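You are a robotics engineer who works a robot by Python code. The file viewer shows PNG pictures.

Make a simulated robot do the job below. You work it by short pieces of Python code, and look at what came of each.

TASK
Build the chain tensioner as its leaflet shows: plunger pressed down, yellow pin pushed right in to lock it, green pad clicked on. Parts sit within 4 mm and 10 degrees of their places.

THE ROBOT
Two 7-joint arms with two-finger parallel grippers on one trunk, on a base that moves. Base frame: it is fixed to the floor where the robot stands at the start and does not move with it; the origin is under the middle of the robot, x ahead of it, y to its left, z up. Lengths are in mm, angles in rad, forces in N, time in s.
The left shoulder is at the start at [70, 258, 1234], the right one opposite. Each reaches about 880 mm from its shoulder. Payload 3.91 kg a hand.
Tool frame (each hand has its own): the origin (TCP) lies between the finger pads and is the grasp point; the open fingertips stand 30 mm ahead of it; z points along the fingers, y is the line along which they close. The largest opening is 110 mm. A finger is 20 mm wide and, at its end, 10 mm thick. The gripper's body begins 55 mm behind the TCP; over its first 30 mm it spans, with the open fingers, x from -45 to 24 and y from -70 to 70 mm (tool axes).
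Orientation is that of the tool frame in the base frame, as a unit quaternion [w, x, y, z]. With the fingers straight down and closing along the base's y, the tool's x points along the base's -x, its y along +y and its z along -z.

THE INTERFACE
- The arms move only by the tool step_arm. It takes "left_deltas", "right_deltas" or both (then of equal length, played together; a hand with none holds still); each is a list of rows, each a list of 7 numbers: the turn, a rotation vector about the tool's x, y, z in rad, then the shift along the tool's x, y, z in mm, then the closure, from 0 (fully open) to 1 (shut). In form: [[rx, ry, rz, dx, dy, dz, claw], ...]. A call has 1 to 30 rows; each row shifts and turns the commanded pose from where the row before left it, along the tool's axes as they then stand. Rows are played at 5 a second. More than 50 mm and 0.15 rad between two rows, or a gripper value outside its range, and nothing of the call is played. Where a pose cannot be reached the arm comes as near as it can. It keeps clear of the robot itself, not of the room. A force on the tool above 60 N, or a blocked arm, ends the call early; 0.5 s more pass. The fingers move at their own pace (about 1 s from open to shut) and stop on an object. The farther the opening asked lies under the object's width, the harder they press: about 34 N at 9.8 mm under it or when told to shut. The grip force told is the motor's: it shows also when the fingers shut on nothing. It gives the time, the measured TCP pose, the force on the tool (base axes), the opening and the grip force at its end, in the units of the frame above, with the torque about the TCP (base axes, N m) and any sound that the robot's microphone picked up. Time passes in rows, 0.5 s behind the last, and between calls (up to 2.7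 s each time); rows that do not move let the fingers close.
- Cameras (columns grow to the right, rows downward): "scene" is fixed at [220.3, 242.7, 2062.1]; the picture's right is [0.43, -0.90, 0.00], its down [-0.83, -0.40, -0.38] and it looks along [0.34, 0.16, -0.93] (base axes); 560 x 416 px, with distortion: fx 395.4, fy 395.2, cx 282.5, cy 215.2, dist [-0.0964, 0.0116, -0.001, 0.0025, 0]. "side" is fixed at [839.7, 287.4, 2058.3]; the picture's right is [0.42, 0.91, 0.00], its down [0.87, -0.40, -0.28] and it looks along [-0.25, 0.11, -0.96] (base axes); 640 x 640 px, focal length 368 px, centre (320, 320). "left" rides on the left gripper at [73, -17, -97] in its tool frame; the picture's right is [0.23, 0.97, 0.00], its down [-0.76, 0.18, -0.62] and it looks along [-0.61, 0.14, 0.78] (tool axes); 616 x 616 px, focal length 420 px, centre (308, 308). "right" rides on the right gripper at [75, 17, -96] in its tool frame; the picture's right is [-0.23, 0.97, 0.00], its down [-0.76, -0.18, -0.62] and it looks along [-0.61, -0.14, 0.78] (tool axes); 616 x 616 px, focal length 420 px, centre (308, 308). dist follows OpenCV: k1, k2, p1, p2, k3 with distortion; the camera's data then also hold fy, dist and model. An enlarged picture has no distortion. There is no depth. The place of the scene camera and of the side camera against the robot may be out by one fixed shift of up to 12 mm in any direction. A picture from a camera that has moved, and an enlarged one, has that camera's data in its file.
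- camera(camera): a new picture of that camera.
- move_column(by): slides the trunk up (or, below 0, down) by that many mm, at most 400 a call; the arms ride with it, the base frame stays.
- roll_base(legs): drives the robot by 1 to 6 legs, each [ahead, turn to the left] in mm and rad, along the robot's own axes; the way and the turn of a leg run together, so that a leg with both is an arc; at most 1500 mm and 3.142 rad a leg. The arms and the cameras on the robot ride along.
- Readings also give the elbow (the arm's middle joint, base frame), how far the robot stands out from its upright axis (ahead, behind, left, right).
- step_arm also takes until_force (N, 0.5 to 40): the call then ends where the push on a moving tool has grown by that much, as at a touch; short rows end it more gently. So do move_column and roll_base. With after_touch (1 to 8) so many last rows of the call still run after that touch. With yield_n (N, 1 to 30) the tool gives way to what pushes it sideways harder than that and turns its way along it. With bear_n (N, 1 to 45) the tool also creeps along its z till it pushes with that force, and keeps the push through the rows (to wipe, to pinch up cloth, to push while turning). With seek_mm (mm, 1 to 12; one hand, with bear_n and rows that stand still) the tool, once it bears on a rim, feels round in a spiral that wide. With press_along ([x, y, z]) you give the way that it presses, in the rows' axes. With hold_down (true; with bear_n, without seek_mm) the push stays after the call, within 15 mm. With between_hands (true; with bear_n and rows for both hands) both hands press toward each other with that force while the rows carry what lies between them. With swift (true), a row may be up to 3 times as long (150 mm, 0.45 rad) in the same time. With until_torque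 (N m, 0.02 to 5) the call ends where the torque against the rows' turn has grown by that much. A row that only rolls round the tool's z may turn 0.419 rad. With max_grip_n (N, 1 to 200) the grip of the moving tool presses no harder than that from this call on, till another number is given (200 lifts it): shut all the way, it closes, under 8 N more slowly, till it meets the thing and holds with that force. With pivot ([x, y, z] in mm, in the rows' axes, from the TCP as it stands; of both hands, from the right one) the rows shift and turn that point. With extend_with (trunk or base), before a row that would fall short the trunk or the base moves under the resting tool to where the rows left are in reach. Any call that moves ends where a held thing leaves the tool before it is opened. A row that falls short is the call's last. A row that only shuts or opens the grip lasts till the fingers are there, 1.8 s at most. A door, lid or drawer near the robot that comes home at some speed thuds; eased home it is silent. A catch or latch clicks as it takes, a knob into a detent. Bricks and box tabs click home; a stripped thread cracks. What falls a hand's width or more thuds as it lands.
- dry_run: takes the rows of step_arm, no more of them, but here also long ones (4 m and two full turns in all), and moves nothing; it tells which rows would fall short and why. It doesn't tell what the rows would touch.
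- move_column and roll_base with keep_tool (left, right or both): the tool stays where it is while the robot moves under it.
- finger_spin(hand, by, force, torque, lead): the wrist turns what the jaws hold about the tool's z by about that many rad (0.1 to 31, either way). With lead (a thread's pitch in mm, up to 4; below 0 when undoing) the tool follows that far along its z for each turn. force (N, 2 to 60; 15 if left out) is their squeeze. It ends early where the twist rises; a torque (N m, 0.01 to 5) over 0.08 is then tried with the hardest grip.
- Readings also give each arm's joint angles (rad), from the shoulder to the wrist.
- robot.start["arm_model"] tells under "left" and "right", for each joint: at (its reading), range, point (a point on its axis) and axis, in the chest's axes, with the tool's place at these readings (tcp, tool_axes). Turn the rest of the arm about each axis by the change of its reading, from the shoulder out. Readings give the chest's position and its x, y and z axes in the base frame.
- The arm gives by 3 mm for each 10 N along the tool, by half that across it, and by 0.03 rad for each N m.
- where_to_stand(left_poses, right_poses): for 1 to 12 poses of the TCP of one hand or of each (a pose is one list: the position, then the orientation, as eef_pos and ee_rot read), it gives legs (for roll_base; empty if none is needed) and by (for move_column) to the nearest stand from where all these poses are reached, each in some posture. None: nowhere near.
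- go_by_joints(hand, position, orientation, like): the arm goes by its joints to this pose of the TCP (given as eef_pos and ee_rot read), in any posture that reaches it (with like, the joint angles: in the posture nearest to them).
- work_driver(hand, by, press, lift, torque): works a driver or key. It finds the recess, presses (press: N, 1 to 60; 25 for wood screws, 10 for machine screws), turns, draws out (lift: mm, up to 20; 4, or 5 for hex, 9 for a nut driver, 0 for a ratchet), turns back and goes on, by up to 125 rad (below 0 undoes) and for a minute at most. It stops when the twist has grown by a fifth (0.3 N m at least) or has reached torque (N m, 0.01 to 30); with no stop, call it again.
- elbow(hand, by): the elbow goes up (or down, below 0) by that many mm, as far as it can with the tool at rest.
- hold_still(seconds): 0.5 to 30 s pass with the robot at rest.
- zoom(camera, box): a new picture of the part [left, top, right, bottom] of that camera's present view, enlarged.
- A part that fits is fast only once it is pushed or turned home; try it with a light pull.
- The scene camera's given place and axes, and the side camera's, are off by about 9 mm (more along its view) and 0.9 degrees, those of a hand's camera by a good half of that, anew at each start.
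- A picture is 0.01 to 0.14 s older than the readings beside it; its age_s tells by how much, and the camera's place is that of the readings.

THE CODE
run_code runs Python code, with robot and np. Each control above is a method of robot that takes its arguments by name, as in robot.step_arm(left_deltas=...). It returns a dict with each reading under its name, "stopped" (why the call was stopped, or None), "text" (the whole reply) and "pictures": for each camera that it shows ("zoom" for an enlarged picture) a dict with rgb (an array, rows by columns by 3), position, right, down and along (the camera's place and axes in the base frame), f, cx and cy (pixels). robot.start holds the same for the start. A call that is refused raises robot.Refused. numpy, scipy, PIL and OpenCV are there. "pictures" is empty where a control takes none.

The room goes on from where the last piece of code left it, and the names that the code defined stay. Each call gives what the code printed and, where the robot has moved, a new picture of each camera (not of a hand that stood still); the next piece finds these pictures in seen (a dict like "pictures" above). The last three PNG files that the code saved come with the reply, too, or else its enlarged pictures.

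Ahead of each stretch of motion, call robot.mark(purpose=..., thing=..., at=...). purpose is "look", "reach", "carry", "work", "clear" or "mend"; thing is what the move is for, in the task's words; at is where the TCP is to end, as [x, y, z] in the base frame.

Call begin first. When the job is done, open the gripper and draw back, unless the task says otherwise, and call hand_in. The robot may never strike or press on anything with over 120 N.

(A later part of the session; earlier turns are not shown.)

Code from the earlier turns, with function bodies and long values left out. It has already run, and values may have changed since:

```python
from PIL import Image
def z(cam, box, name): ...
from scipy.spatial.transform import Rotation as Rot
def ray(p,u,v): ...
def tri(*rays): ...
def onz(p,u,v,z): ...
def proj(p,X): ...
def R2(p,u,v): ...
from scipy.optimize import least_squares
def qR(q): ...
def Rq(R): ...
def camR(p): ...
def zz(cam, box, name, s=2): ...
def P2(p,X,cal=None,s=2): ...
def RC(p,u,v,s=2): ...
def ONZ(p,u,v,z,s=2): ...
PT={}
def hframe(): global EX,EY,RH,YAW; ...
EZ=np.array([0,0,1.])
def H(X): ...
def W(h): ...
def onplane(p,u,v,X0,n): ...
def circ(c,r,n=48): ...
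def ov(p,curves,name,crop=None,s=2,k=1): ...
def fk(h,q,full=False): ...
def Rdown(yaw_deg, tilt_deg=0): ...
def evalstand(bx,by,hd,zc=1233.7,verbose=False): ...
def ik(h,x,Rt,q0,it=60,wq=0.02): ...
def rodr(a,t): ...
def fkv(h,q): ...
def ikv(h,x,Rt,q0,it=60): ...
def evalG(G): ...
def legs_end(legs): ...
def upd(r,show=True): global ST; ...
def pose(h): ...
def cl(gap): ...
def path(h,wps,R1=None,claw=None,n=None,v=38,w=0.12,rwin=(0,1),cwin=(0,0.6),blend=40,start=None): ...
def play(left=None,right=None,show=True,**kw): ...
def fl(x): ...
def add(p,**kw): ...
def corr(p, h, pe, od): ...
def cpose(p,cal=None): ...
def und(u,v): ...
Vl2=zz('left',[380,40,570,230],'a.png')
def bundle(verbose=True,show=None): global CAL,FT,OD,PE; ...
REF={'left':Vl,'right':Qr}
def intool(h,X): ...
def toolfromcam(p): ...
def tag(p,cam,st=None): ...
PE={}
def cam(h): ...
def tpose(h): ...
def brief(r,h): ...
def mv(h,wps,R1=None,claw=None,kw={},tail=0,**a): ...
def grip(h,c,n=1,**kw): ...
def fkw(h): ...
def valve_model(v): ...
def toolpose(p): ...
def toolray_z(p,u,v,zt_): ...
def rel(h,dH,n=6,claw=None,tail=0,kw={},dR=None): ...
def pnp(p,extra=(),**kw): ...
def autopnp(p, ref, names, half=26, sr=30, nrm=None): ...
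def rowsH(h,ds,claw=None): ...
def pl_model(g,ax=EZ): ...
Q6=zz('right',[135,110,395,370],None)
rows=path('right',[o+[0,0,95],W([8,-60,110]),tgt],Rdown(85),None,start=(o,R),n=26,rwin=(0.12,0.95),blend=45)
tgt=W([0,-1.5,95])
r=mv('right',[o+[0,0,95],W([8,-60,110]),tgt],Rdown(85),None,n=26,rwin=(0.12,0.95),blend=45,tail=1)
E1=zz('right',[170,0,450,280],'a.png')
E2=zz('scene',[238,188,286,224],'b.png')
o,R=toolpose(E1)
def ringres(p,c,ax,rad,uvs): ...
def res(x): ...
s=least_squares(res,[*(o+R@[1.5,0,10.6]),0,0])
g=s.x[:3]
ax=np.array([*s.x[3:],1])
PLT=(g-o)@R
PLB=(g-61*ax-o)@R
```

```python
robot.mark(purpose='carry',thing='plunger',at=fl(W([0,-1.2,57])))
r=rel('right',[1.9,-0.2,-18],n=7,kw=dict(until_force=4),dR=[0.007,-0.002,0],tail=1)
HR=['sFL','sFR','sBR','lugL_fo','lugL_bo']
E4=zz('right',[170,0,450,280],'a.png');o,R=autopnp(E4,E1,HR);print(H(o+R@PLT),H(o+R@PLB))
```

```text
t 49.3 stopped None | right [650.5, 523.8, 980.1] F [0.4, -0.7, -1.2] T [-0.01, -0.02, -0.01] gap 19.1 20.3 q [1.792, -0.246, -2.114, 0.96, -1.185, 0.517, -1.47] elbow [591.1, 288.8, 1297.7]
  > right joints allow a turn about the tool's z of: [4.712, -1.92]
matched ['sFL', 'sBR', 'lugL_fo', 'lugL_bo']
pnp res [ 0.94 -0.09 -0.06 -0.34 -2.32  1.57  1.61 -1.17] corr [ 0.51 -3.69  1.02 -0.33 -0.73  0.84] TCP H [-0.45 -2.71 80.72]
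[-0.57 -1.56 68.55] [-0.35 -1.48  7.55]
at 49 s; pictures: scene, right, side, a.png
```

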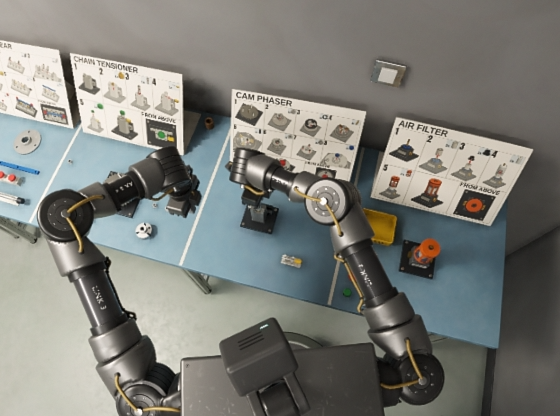

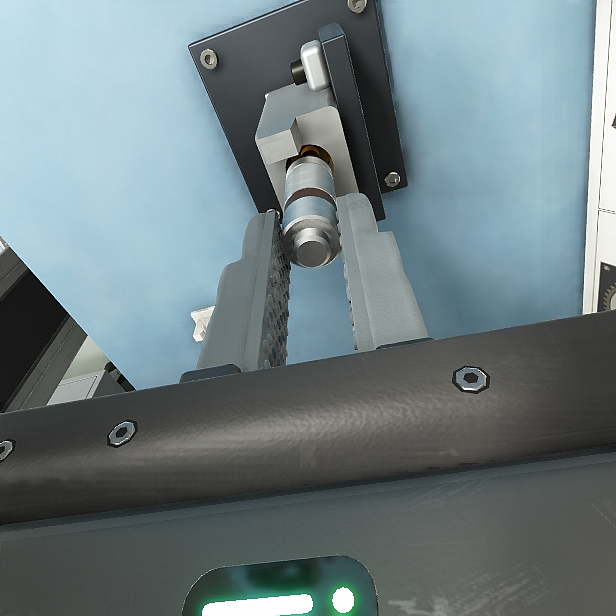

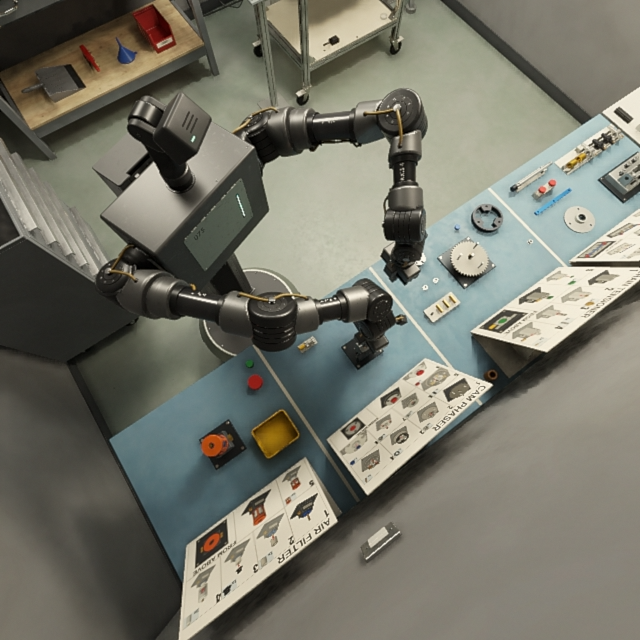

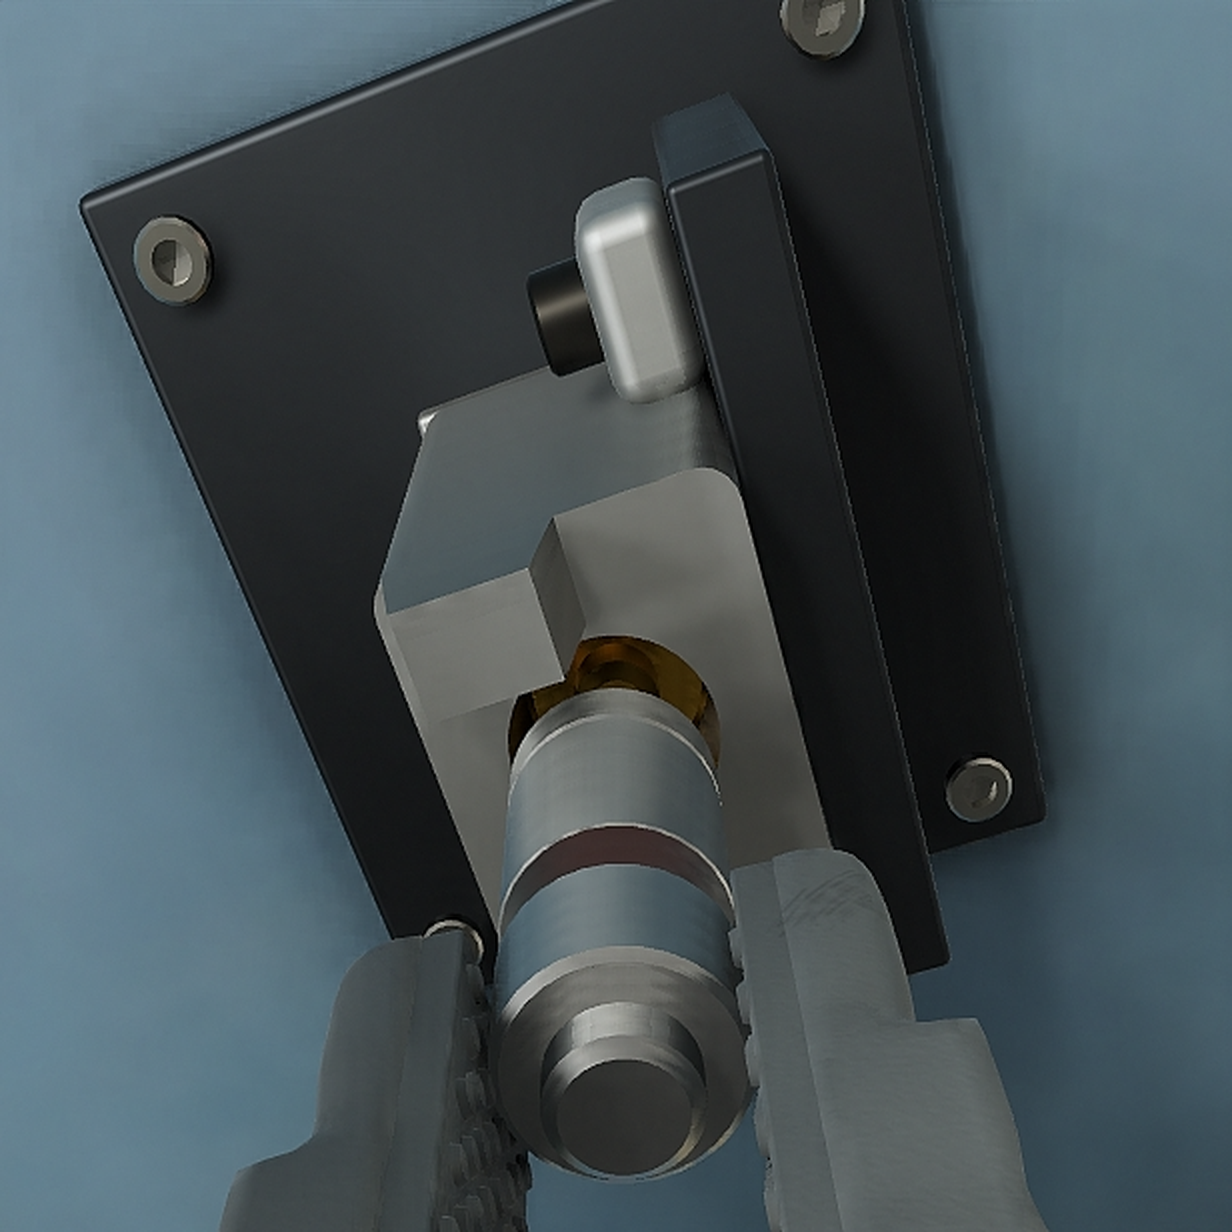

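```python
o,R=pnp(E4,sFL=(171,260),sBR=(979,789),sBL=(821,11),lugL_fo=(386,615),lugL_bo=(527,567),lugL_bi=(565,680));e=H(o+R@PLB);print(e)
r=rel('right',[-e[0],-e[1],-4.5],n=5,kw=dict(until_force=4))
HR=['sFL','sBR','lugL_fo','lugL_bo']
E5=zz('right',[170,0,450,280],'a.png');o,R=autopnp(E5,E4,HR);e=H(o+R@PLB);print(e)
E6=zz('scene',[238,188,286,224],None);ov(E6,pl_model(o+R@PLT)[5:],'b.png',[300,280,640,600],k=3)
if np.hypot(*e[:2])<0.9:
    r=play(right=rowsH('right',[[-e[0]*0.4,-e[1]*0.4,-1],[0,0,-1.2],[0,0,-1.2],[0,0,-1.5]]+[[0,0,-2]]*8),show=False,until_force=4);brief(r,'right')
    E5=zz('right',[170,0,450,280],'a.png');o,R=autopnp(E5,E4,HR);e=H(o+R@PLB);print(e)
```

```text
pnp res [ 0.61  0.9  -0.94  0.56  1.07 -1.25  0.55  1.16 -0.74  0.44 -0.54 -1.59] corr [-0.29 -4.36  0.34 -0.22 -0.71  0.47] TCP H [-0.34 -2.71 80.35]
[-0.2  -1.55  7.18]
t 50.6 stopped None | right [651.4, 526.4, 975.7] F [-0.9, -0.2, -1.2] T [-0.03, 0.01, 0.01] gap 19.1 20.6 q [1.784, -0.255, -2.119, 0.948, -1.18, 0.517, -1.471] elbow [589.0, 292.2, 1292.0]
  > right joints allow a turn about the tool's z of: [4.712, -1.92]
matched ['sFL', 'sBR', 'lugL_fo', 'lugL_bo']
pnp res [ 0.41 -0.17  0.06  0.2   0.    1.04 -0.3  -1.09] corr [-0.44 -2.66 -0.09  0.53  0.87 -0.13] TCP H [-0.53 -0.98 76.57]
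[-0.41  0.24  3.4 ]
t 53.3 stopped None | right [652.3, 525.1, 955.5] F [0.5, -1.3, 0.9] T [-0.08, -0.02, 0.02] gap 19.1 20.2 q [1.745, -0.258, -2.136, 0.93, -1.155, 0.497, -1.473] elbow [589.0, 294.6, 1282.0]
  > right joints allow a turn about the tool's z of: [4.712, -1.92]
matched ['sFL', 'sBR', 'lugL_fo', 'lugL_bo']
pnp res [ 1.53 -0.58 -0.4   0.2  -1.17  6.12  0.35 -5.64] corr [-0.65 -5.13  1.89  0.7  -0.5   1.02] TCP H [ 0.07 -0.86 56.7 ]
[  0.34   0.54 -16.47]
at 53 s; pictures: scene, right, side, b.png, a.png
```

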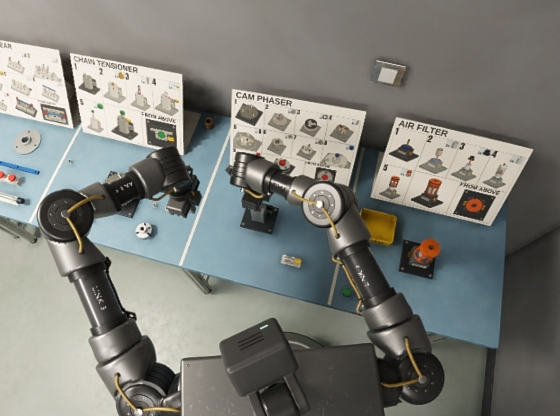

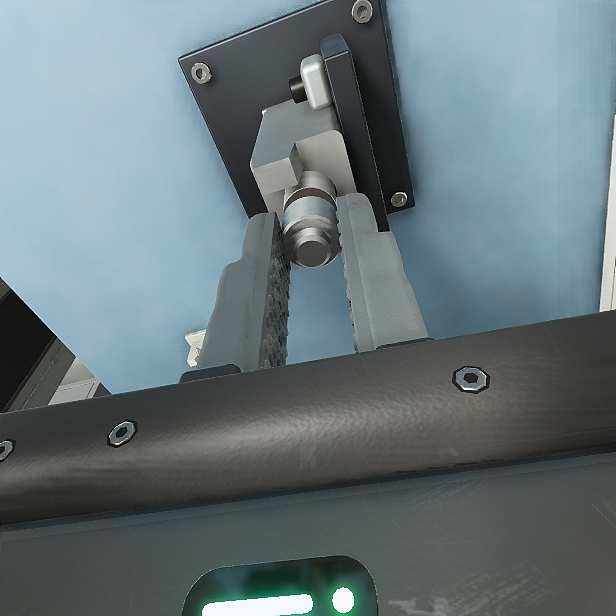

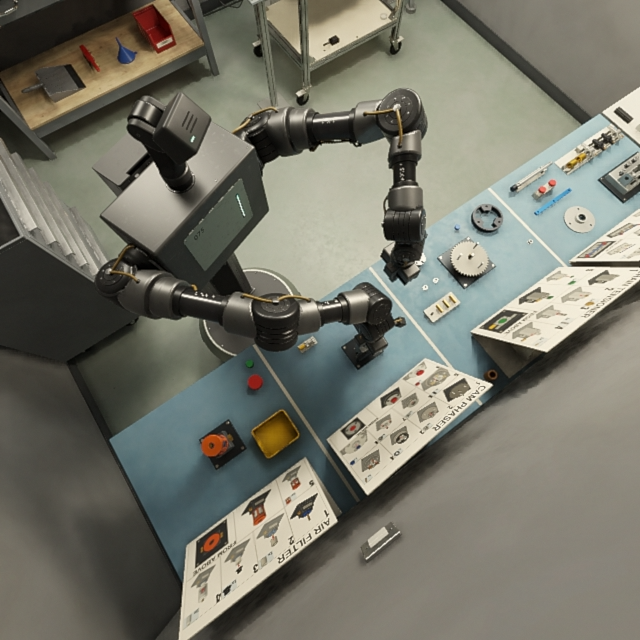

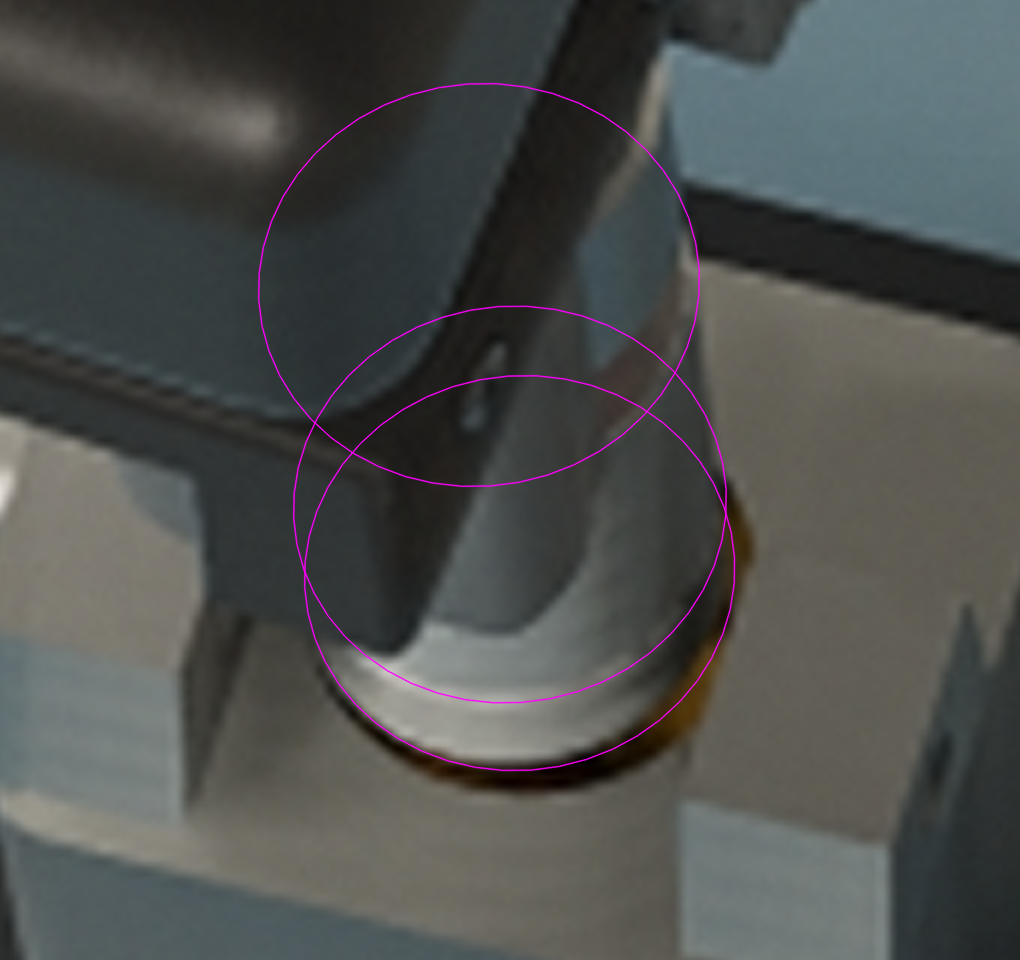

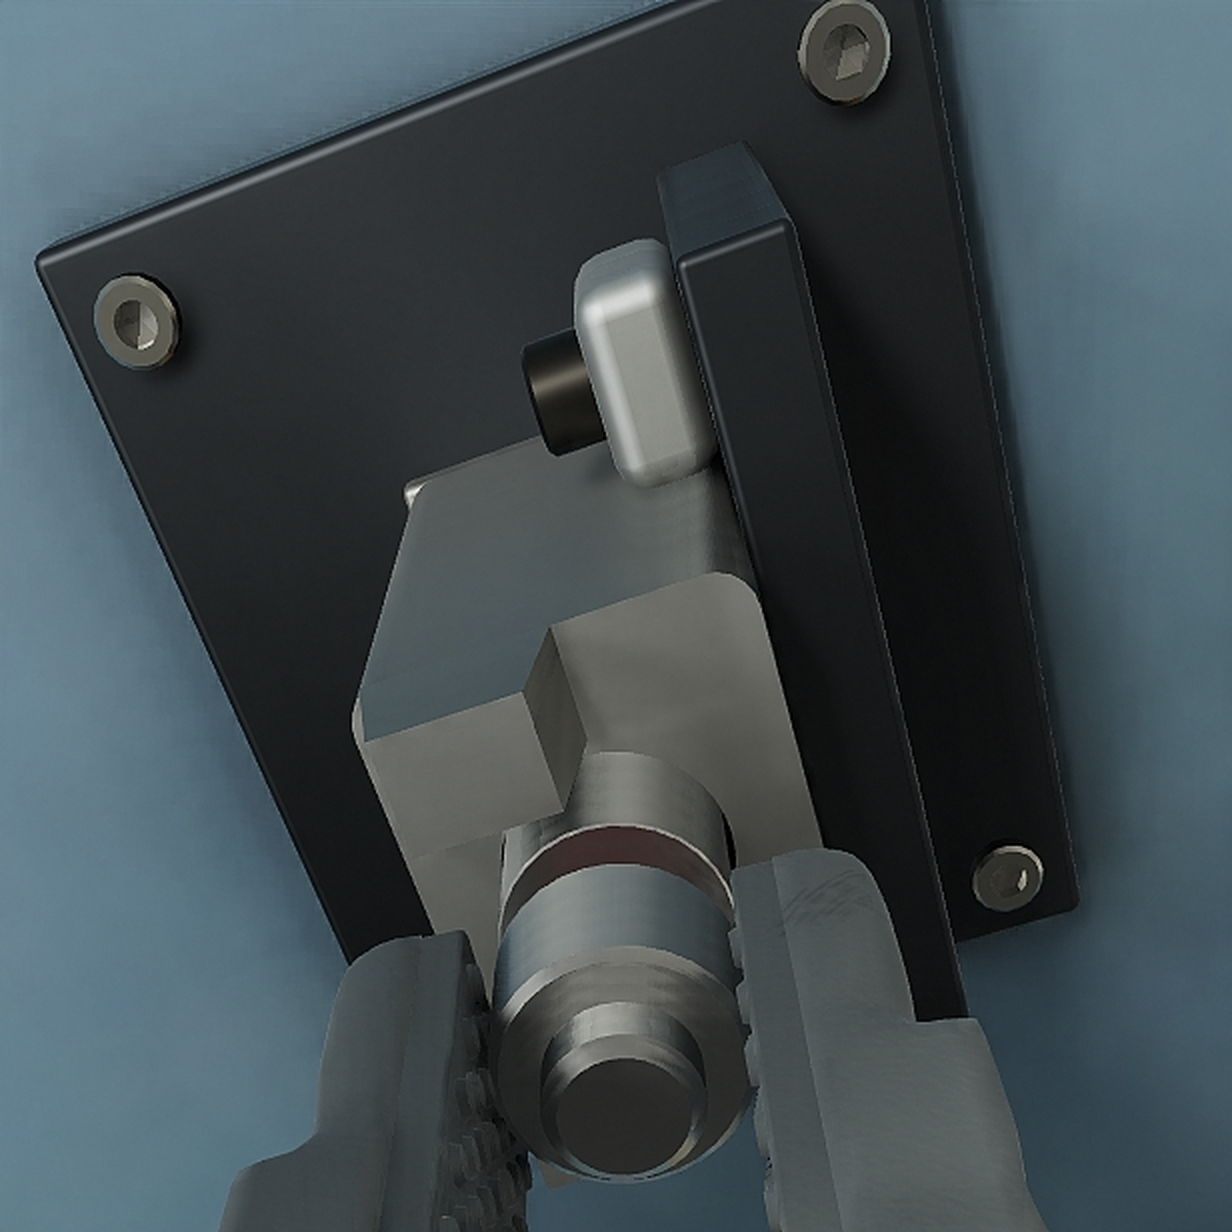

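```python
Rp=Rdown(90,58)
PIN0=PT['pintip'].copy();print(H(PIN0))
Tg=PIN0-EY*49.5-EZ*0.5
tcp_g=Tg-30*Rp[:,2]
pre=tcp_g+EZ*28-EY*10
wps=[o+EZ*48,pre+EZ*60+EX*20+EY*20,pre]
rows=path('right',wps,Rp,cl(36),start=(o,R),n=18,rwin=(0.1,0.9),blend=25)
t=robot.dry_run(right_deltas=rows)['text'];print(t);assert 'every row' in t
robot.mark(purpose='clear',thing='plunger',at=fl(o))
r=grip('right',cl(36))
robot.mark(purpose='reach',thing='yellow pin',at=fl(pre))
r=mv('right',wps,Rp,None,n=18,rwin=(0.1,0.9),blend=25,tail=1)
print(H(tpose('right')[0]),H(pre),H(r['right_elbow']))
G1=zz('right',[190,90,430,330],'a.png')
for n in ['pintip','post_f','post_b','post2_b','post2_f']: print(n,P2(G1,PT[n]))
D1=zz('side',[345,325,385,365],'b.png')
D2=zz('scene',[238,188,286,224],'c.png')
```

```text
[-120.11 -110.16  -60.01]
every row is in reach
t 54.0 stopped None | right [651.2, 525.0, 954.4] F [0.3, 0.1, 0.0] T [0.01, 0.04, 0.02] gap 36.1 0.1 q [1.744, -0.258, -2.136, 0.929, -1.155, 0.497, -1.473] elbow [592.4, 293.4, 1280.5]
  > right joints allow a turn about the tool's z of: [4.712, -1.92]
t 57.8 stopped None | right [569.5, 310.0, 881.8] F [0.8, -0.1, -0.4] T [0.0, 0.01, -0.01] gap 36.1 0.0 q [1.096, 0.908, -1.855, 2.143, -0.082, -0.241, -2.121] elbow [679.5, -120.7, 1111.0]
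  > right joints allow a turn about the tool's z of: [5.061, -0.873]
[-119.42 -196.5   -17.15] [-120.11 -195.11  -16.61] [ -94.28 -640.19  212.06]
pintip [588.25 265.91]
post_f [546.88 593.34]
post_b [717.25 553.69]
post2_b [671.69 295.46]
post2_f [512.67 338.04]
at 58 s; pictures: scene, right, side, a.png, b.png, c.png
```

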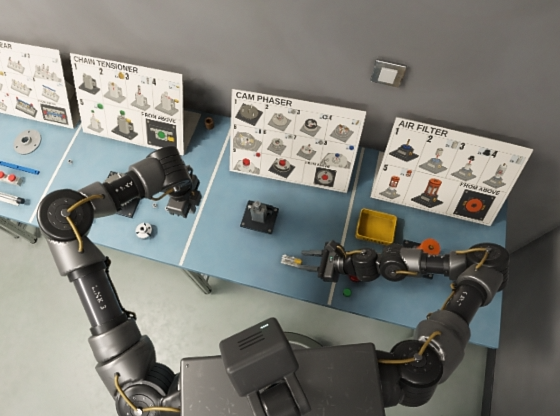

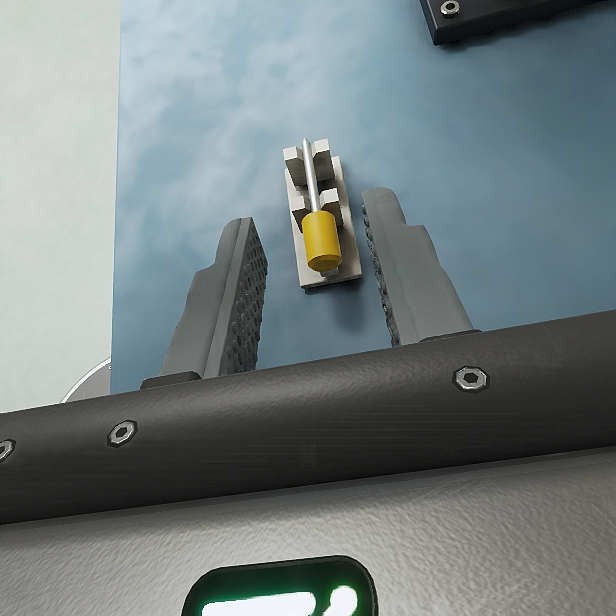

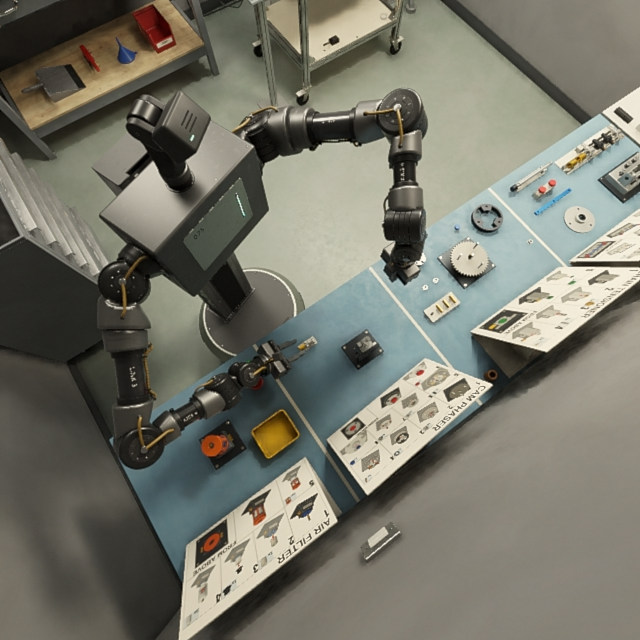

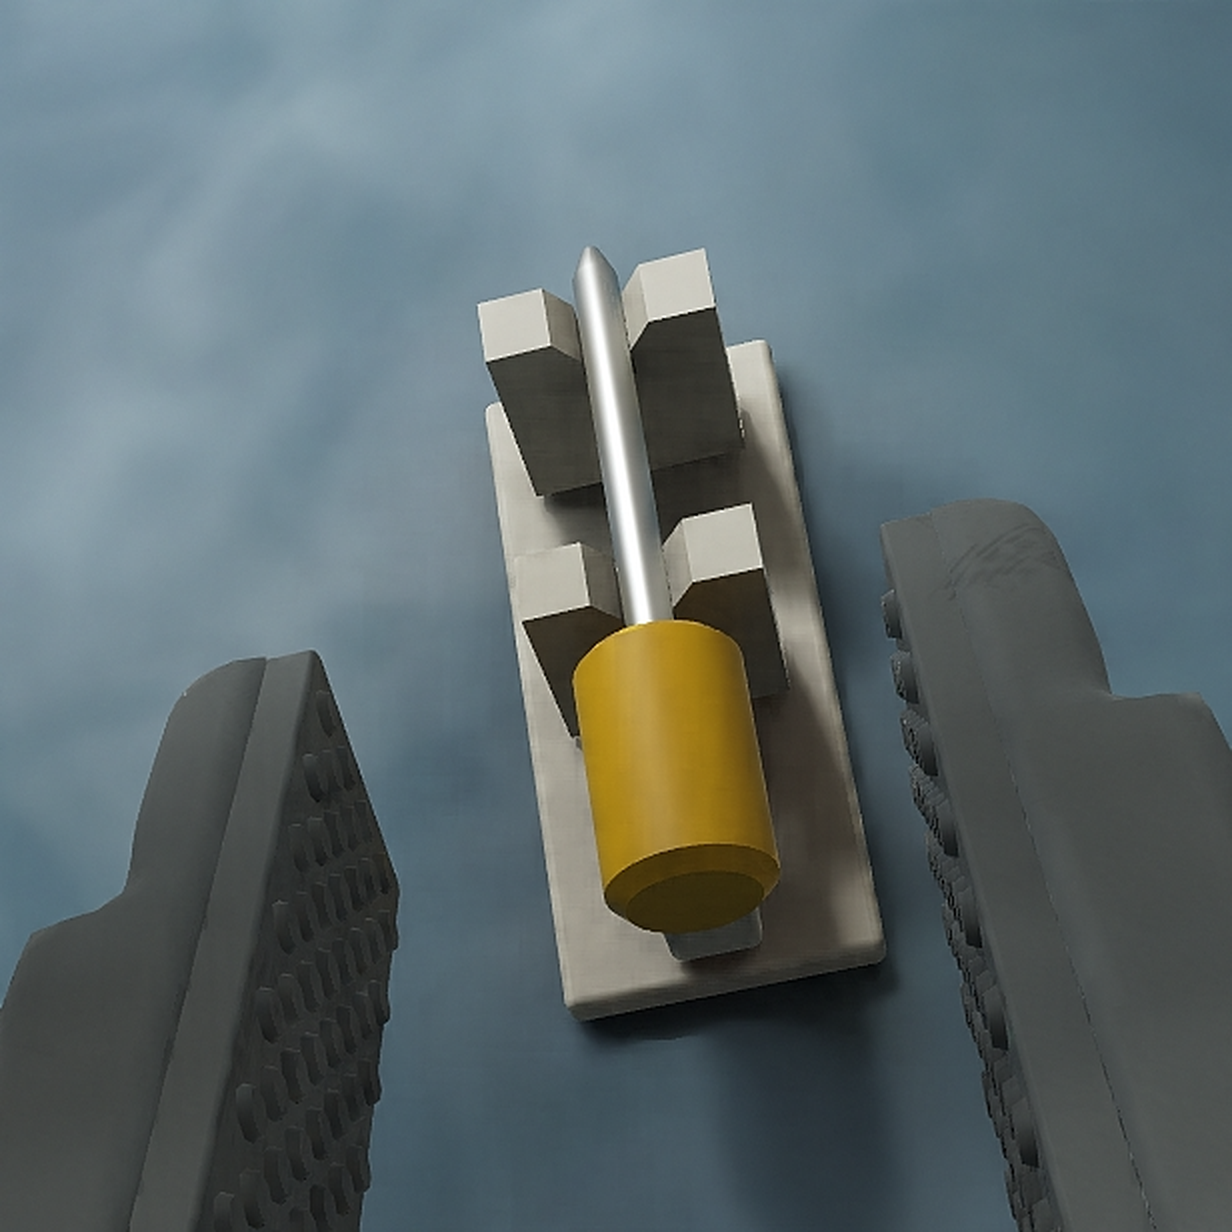

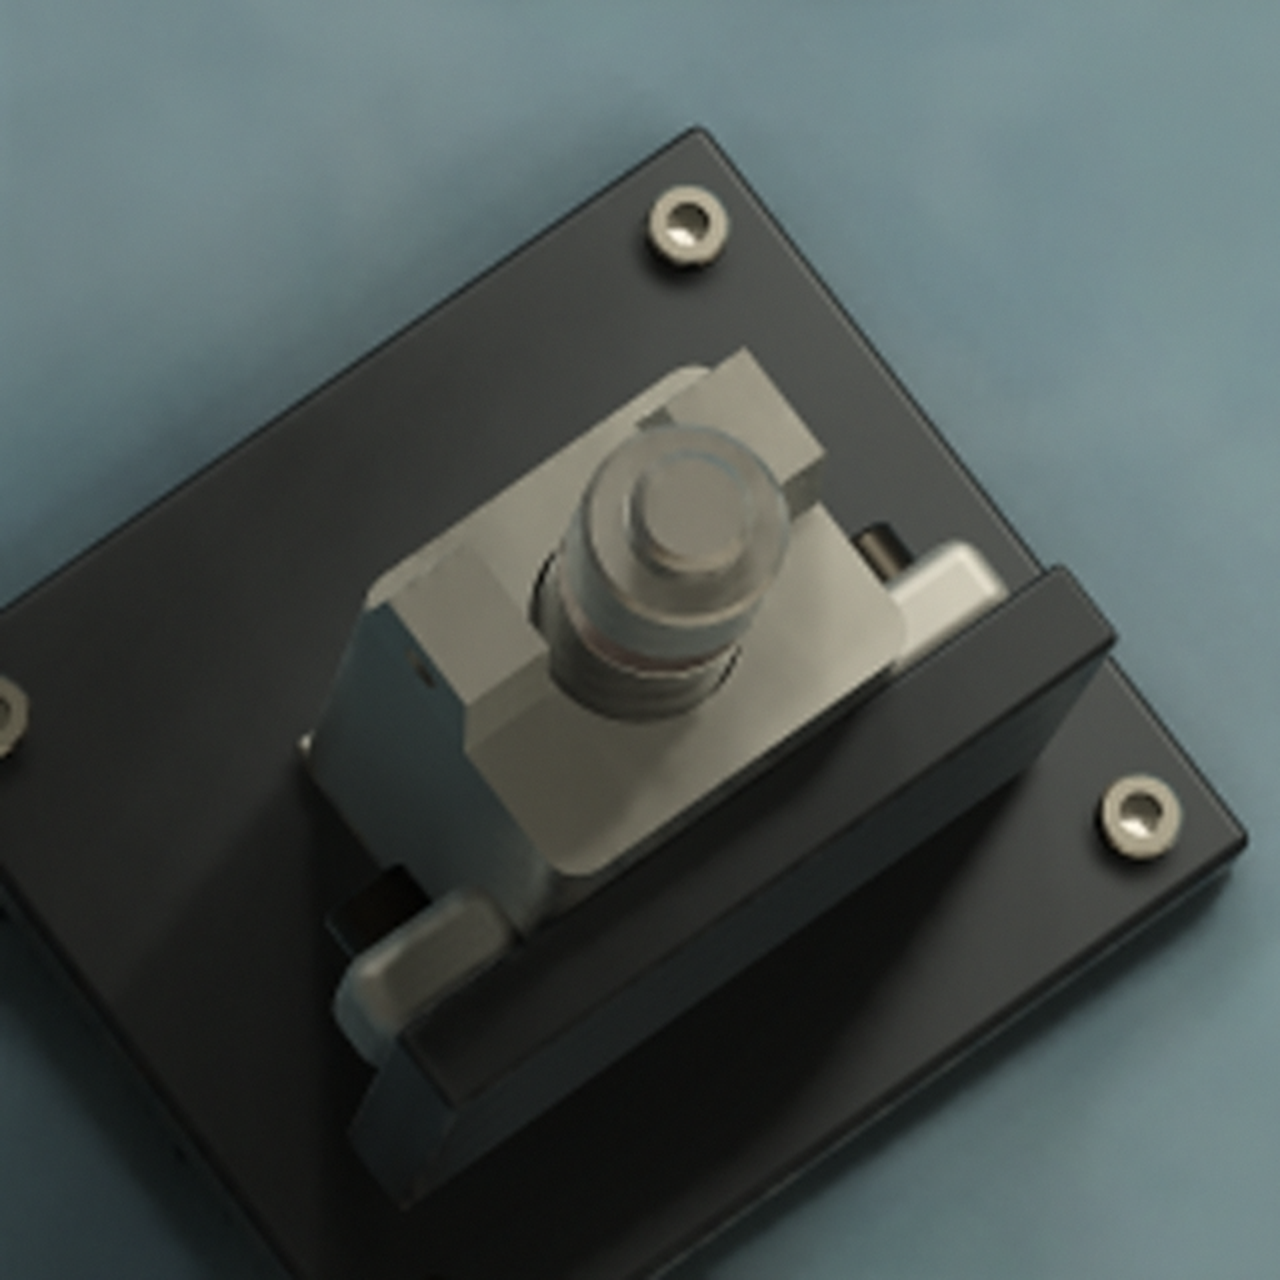

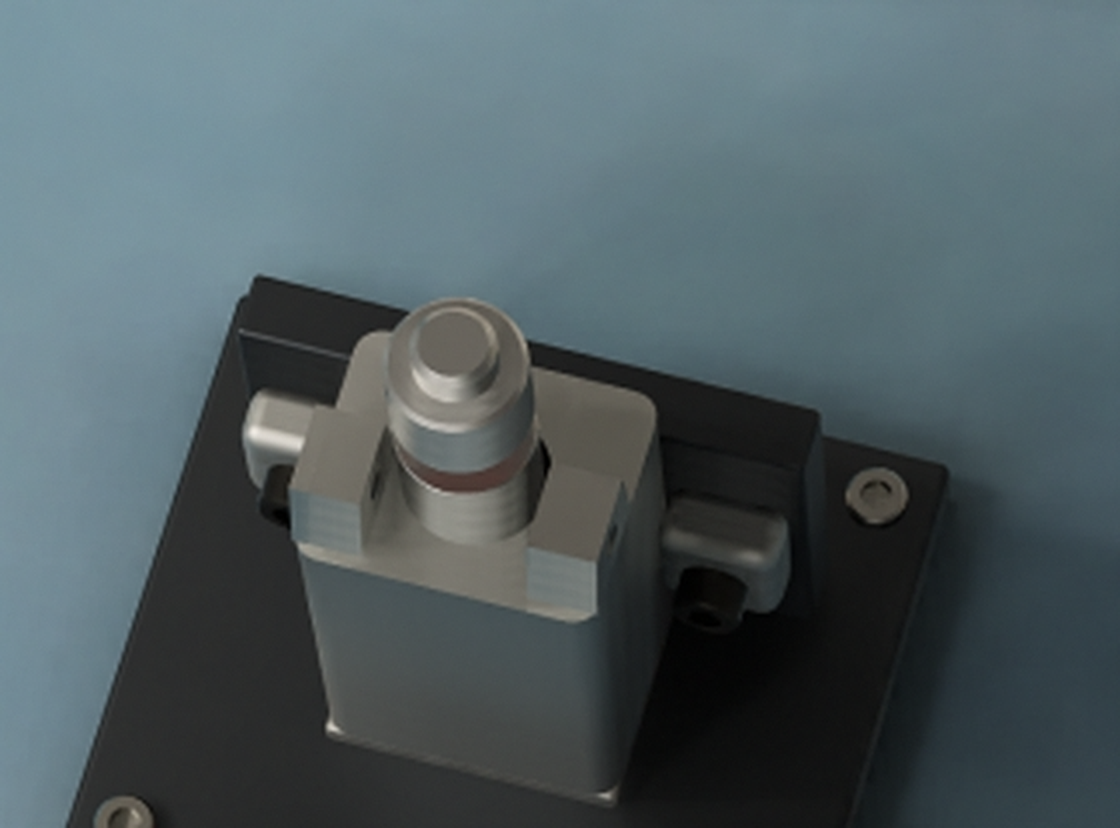

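```python
add(G1,post_f=(552,582.5),post_b=(722,543),post2_b=(676.5,285),post2_f=(514,325),pb2i=(537,496),pb1i=(572,737))
add(D1,pltop=(695,506));add(D2,pltop=(451,342))
add(G1,hrear=(695,901))
bundle(show=['pltop','pintip','post_f','post_b','post2_f','post2_b']);REF['right']=G1
o,R=toolpose(G1);print(H(o),Rot.from_matrix(Rp.T@R).as_rotvec()*1000)
PIN0=PT['pintip'].copy();print('rear',H(ONZ(G1,695,901,PIN0[2])))
def circ3(c,ax,rad,n=40):
    a=np.cross(ax,EZ);a/=np.linalg.norm(a);b=np.cross(ax,a);t=np.linspace(0,2*np.pi,n+1)[:,None];return c+rad*(a*np.cos(t)+b*np.sin(t))
def pin_model(t,ax): return [circ3(t,ax,0.6),circ3(t-4*ax,ax,1.75),circ3(t-42*ax,ax,1.75),circ3(t-43*ax,ax,6.5),circ3(t-63*ax,ax,6.5),circ3(t-64*ax,ax,5.2)]
Image.fromarray(np.hstack([ov(G1,pin_model(PIN0,EY),None,[400,150,900,1232]),ov(Vl2,pin_model(PIN0,EY),None,[250,150,950,1232])])).save('b.png')
Rp=Rdown(90,58);tcp_g=PIN0-EY*49.8-EZ*0.3-30*Rp[:,2]
robot.mark(purpose='reach',thing='yellow pin',at=fl(tcp_g))
r=mv('right',[tcp_g],Rp,cl(28),n=9,tail=1,kw=dict(until_force=5))
G2=zz('right',[190,90,430,330],'a.png');o,R=autopnp(G2,G1,['post_f','post_b','post2_b','post2_f'],half=48)
print(H(o)-H(tcp_g),Rot.from_matrix(Rp.T@R).as_rotvec()*1000)
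```

```text
lugR_fo scene [ 0.1  -0.43]
red scene [-0.26  0.4 ]
post2_b scene [-0.1   0.43]
cost 60.99084030184776 271 FT [ 9.72  0.83 30.  ] OD [-0.13  0.13  0.01] yaw 10.830130606206898
scene [0.05 0.08 0.08] [ 7.81 -9.78  3.12]
side [ 0.69 -0.25 -0.15] [ 1.12 -3.44 19.02]
left [ 0.01  0.27 -0.1 ] [1.54 0.52 9.79]
right [-0.33  0.43  0.26] [-2.93  7.24 -0.57]
left [ 389.57  498.89 1119.96] [ 1.31 -1.7   0.93  0.36  0.42 -0.18]
left [496.62 330.77 860.3 ] [-0.49 -0.39  3.9   0.15  0.07  1.22]
left [500.83 326.53 932.71] [-1.31  0.52  0.65 -0.58 -0.39 -0.65]
left [650.72 527.35 962.45] [2.89 3.22 0.19 0.76 0.12 0.08]
right [ 315.23   37.27 1206.39] [ 2.2  -0.35 -1.09 -0.86  0.12  0.48]
right [ 404.5   388.64 1206.89] [ 0.48  1.17 -1.21 -0.05  1.85 -0.7 ]
right [570.76 310.87 880.77] [-0.93 -0.3   0.2  -0.29 -0.92  0.19]
right [650.06 525.07 998.96] [-1.07 -1.28  1.23 -0.43 -0.71  0.22]
right [824.88  25.17 945.5 ] [-1.   -0.84 -2.32  0.56 -0.59 -0.45]
pltop [651.44 526.53 944.94] [-0.3   0.67 45.96]
pintip [554.59 395.15 838.99] [-120.11 -110.17  -60.  ]
post_f [554.16 359.48 843.29] [-127.23 -145.12  -55.7 ]
post_b [568.12 362.21 843.37] [-113.01 -145.06  -55.61]
post2_f [549.16 385.06 843.22] [-127.34 -119.05  -55.76]
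post2_b [563.19 387.65 843.39] [-113.07 -119.15  -55.59]
[-120.52 -196.83  -18.02] [ 1.36 -1.65  4.87]
rear [-120.13 -173.78  -60.  ]
t 60.0 stopped None | right [567.2, 322.5, 853.9] F [0.5, -0.2, -0.5] T [0.04, 0.0, -0.02] gap 27.9 0.0 q [1.066, 0.85, -1.885, 2.075, -0.033, -0.232, -2.149] elbow [680.3, -101.3, 1095.5]
  > right joints allow a turn about the tool's z of: [5.236, -0.873]
matched ['post_f', 'post_b', 'post2_b', 'post2_f']
pnp res [-0.13 -0.34 -0.12 -0.09 -0.27  0.24  0.57  0.25] corr [-1.58 -0.34 -0.54  0.11  0.21 -1.77] TCP H [-121.06 -184.7   -44.36]
[-0.95  0.71  0.04] [ 1.81 -2.05  5.42]
at 60 s; pictures: scene, right, side, b.png, a.png
```

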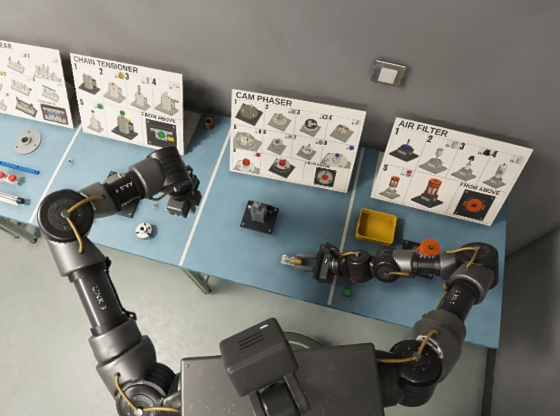

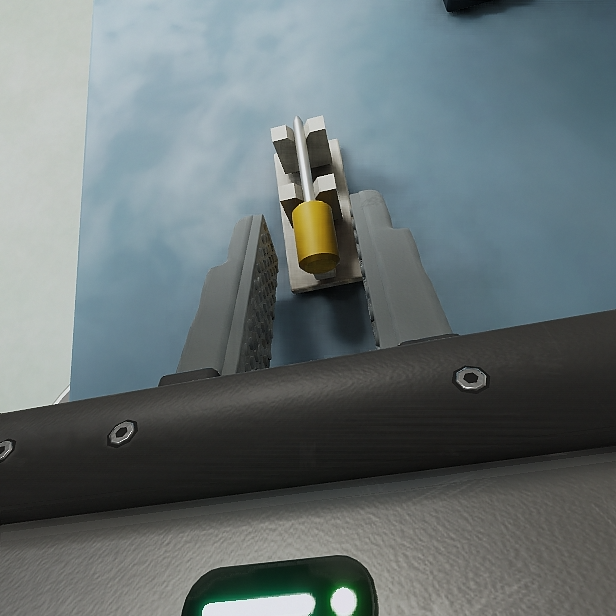

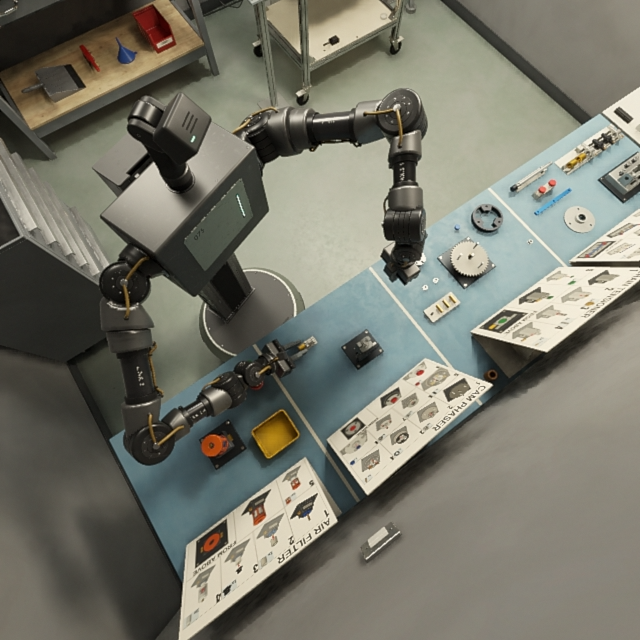

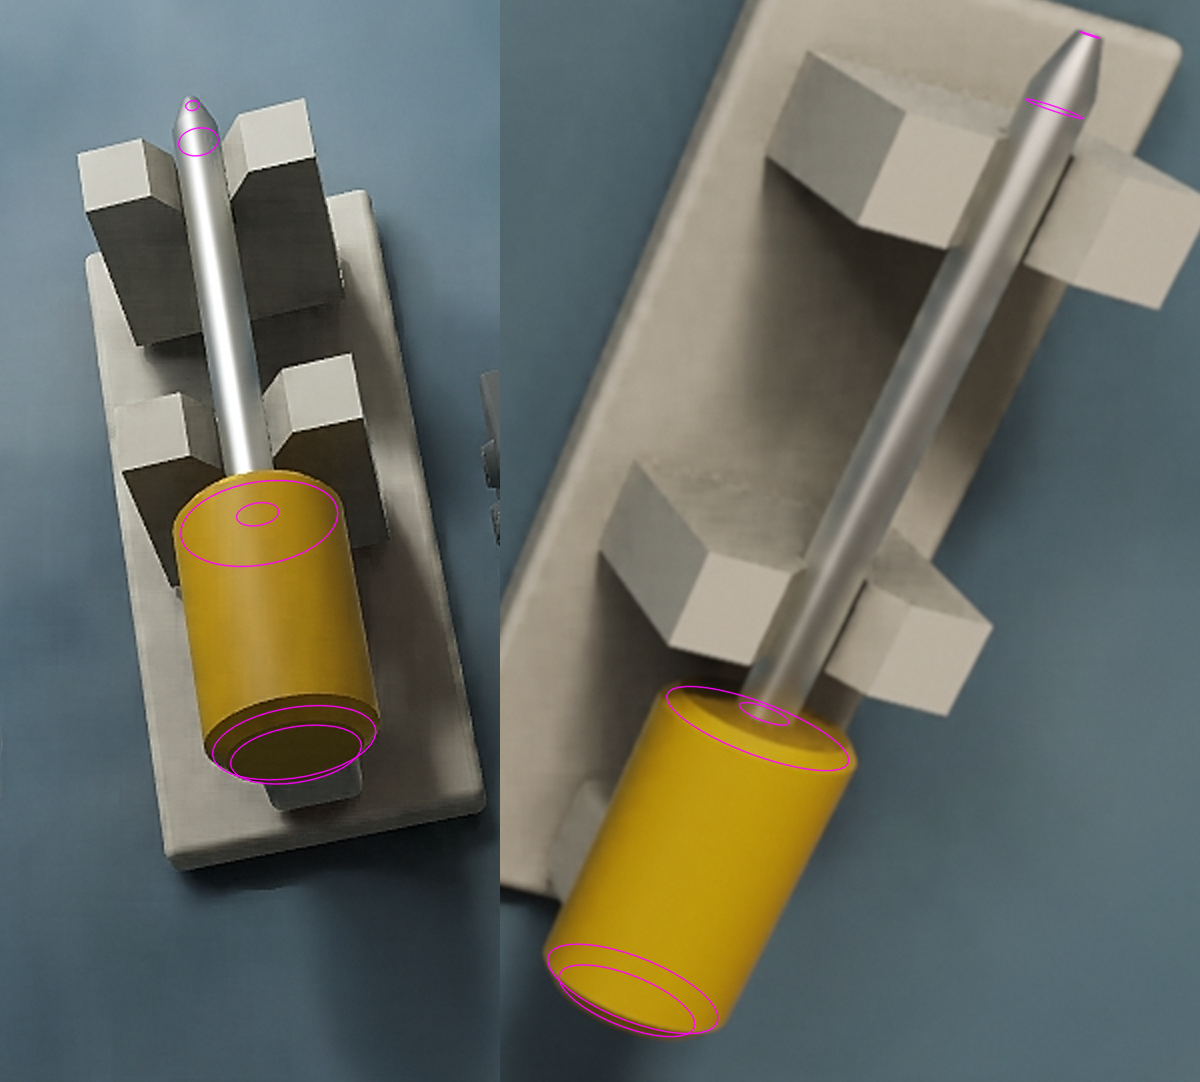

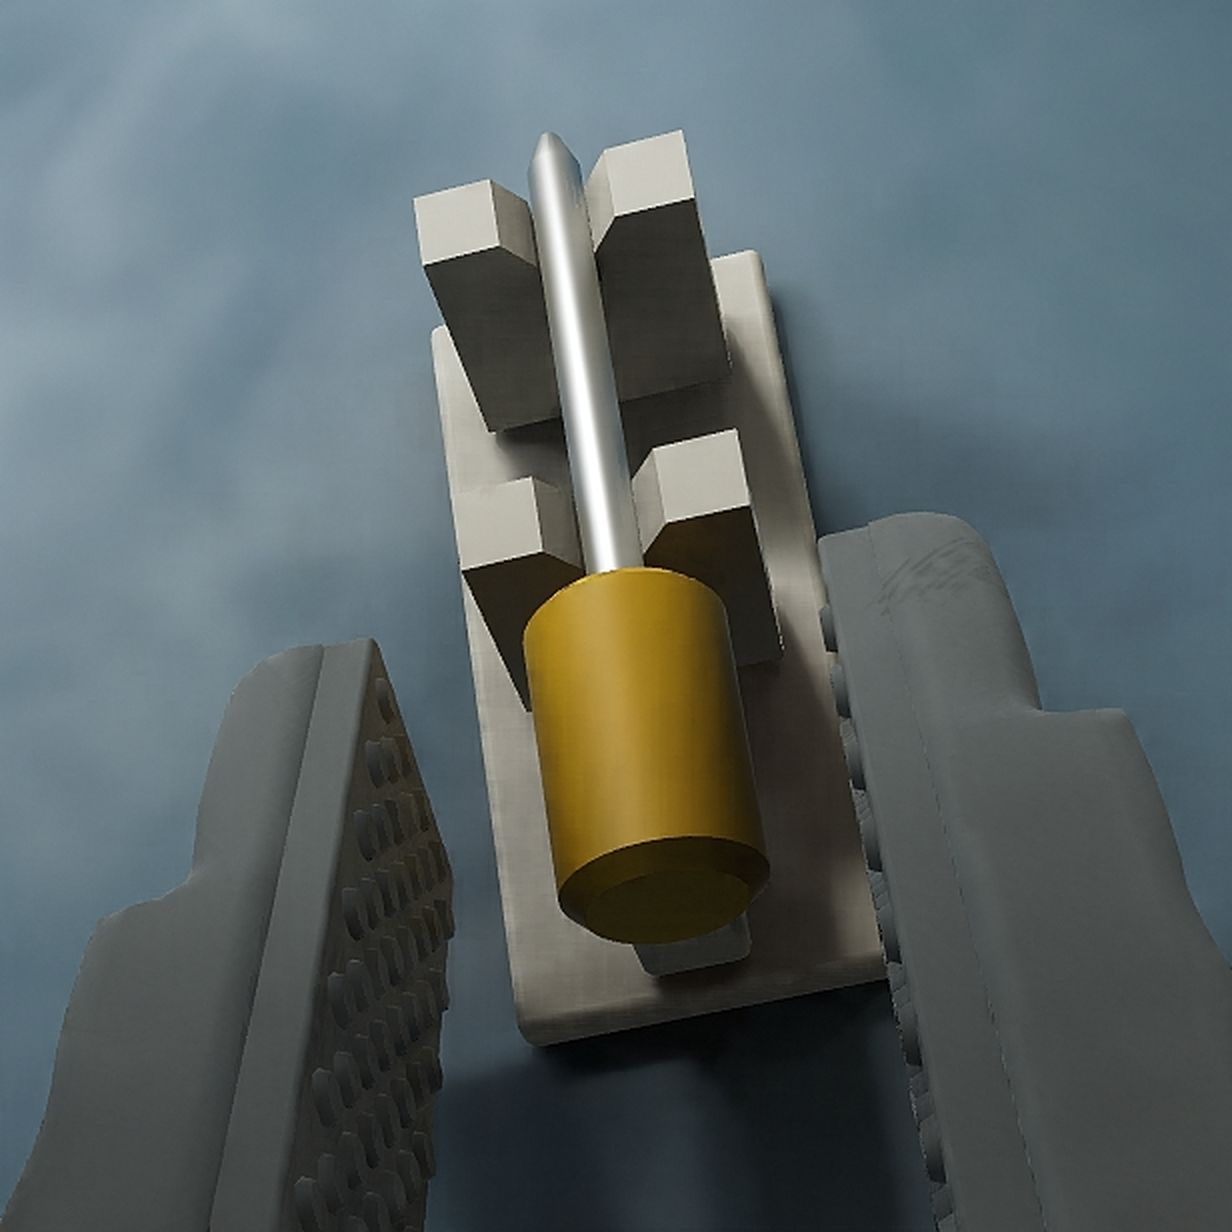

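```python
r=play(right=[[0,0,0,0,0.5,0,cl(25)],[0,0,0,0,0.4,0,cl(21)],[0,0,0,0,0,0,1.0]],show=False,max_grip_n=34);brief(r,'right')
G3=zz('right',[190,90,430,330],'a.png');o,R=autopnp(G3,G1,['post_f','post_b','post2_b','post2_f'],half=48)
print(H(o)-H(tcp_g),Rot.from_matrix(Rp.T@R).as_rotvec()*1000)
def pin_model(t,ax): return [circ3(t,ax,0.65),circ3(t-3.6*ax,ax,2),circ3(t-42*ax,ax,2),circ3(t-43*ax,ax,7),circ3(t-62.4*ax,ax,7),circ3(t-63.8*ax,ax,5.4)]
ov(G3,pin_model(PIN0,EY),'a.png')
print(H(ONZ(G3,548,140,PIN0[2])))
```

```text
t 61.3 stopped None | right [568.4, 323.3, 854.4] F [-1.1, -0.3, 0.8] T [0.01, -0.01, -0.01] gap 12.4 34.0 q [1.065, 0.85, -1.883, 2.072, -0.03, -0.232, -2.155] elbow [681.0, -103.4, 1090.0]
  > right joints allow a turn about the tool's z of: [5.236, -0.873]
matched ['post_f', 'post_b', 'post2_b', 'post2_f']
pnp res [-0.34  0.11 -0.1  -0.01  0.21 -0.08  0.3   0.07] corr [-0.57 -0.25 -1.23  0.58 -1.12 -0.89] TCP H [-120.01 -184.2   -45.2 ]
[ 0.09  1.21 -0.8 ] [-0.66  1.02 -0.23]
[-119.18 -109.69  -60.  ]
at 61 s; pictures: scene, right, side, a.png
```

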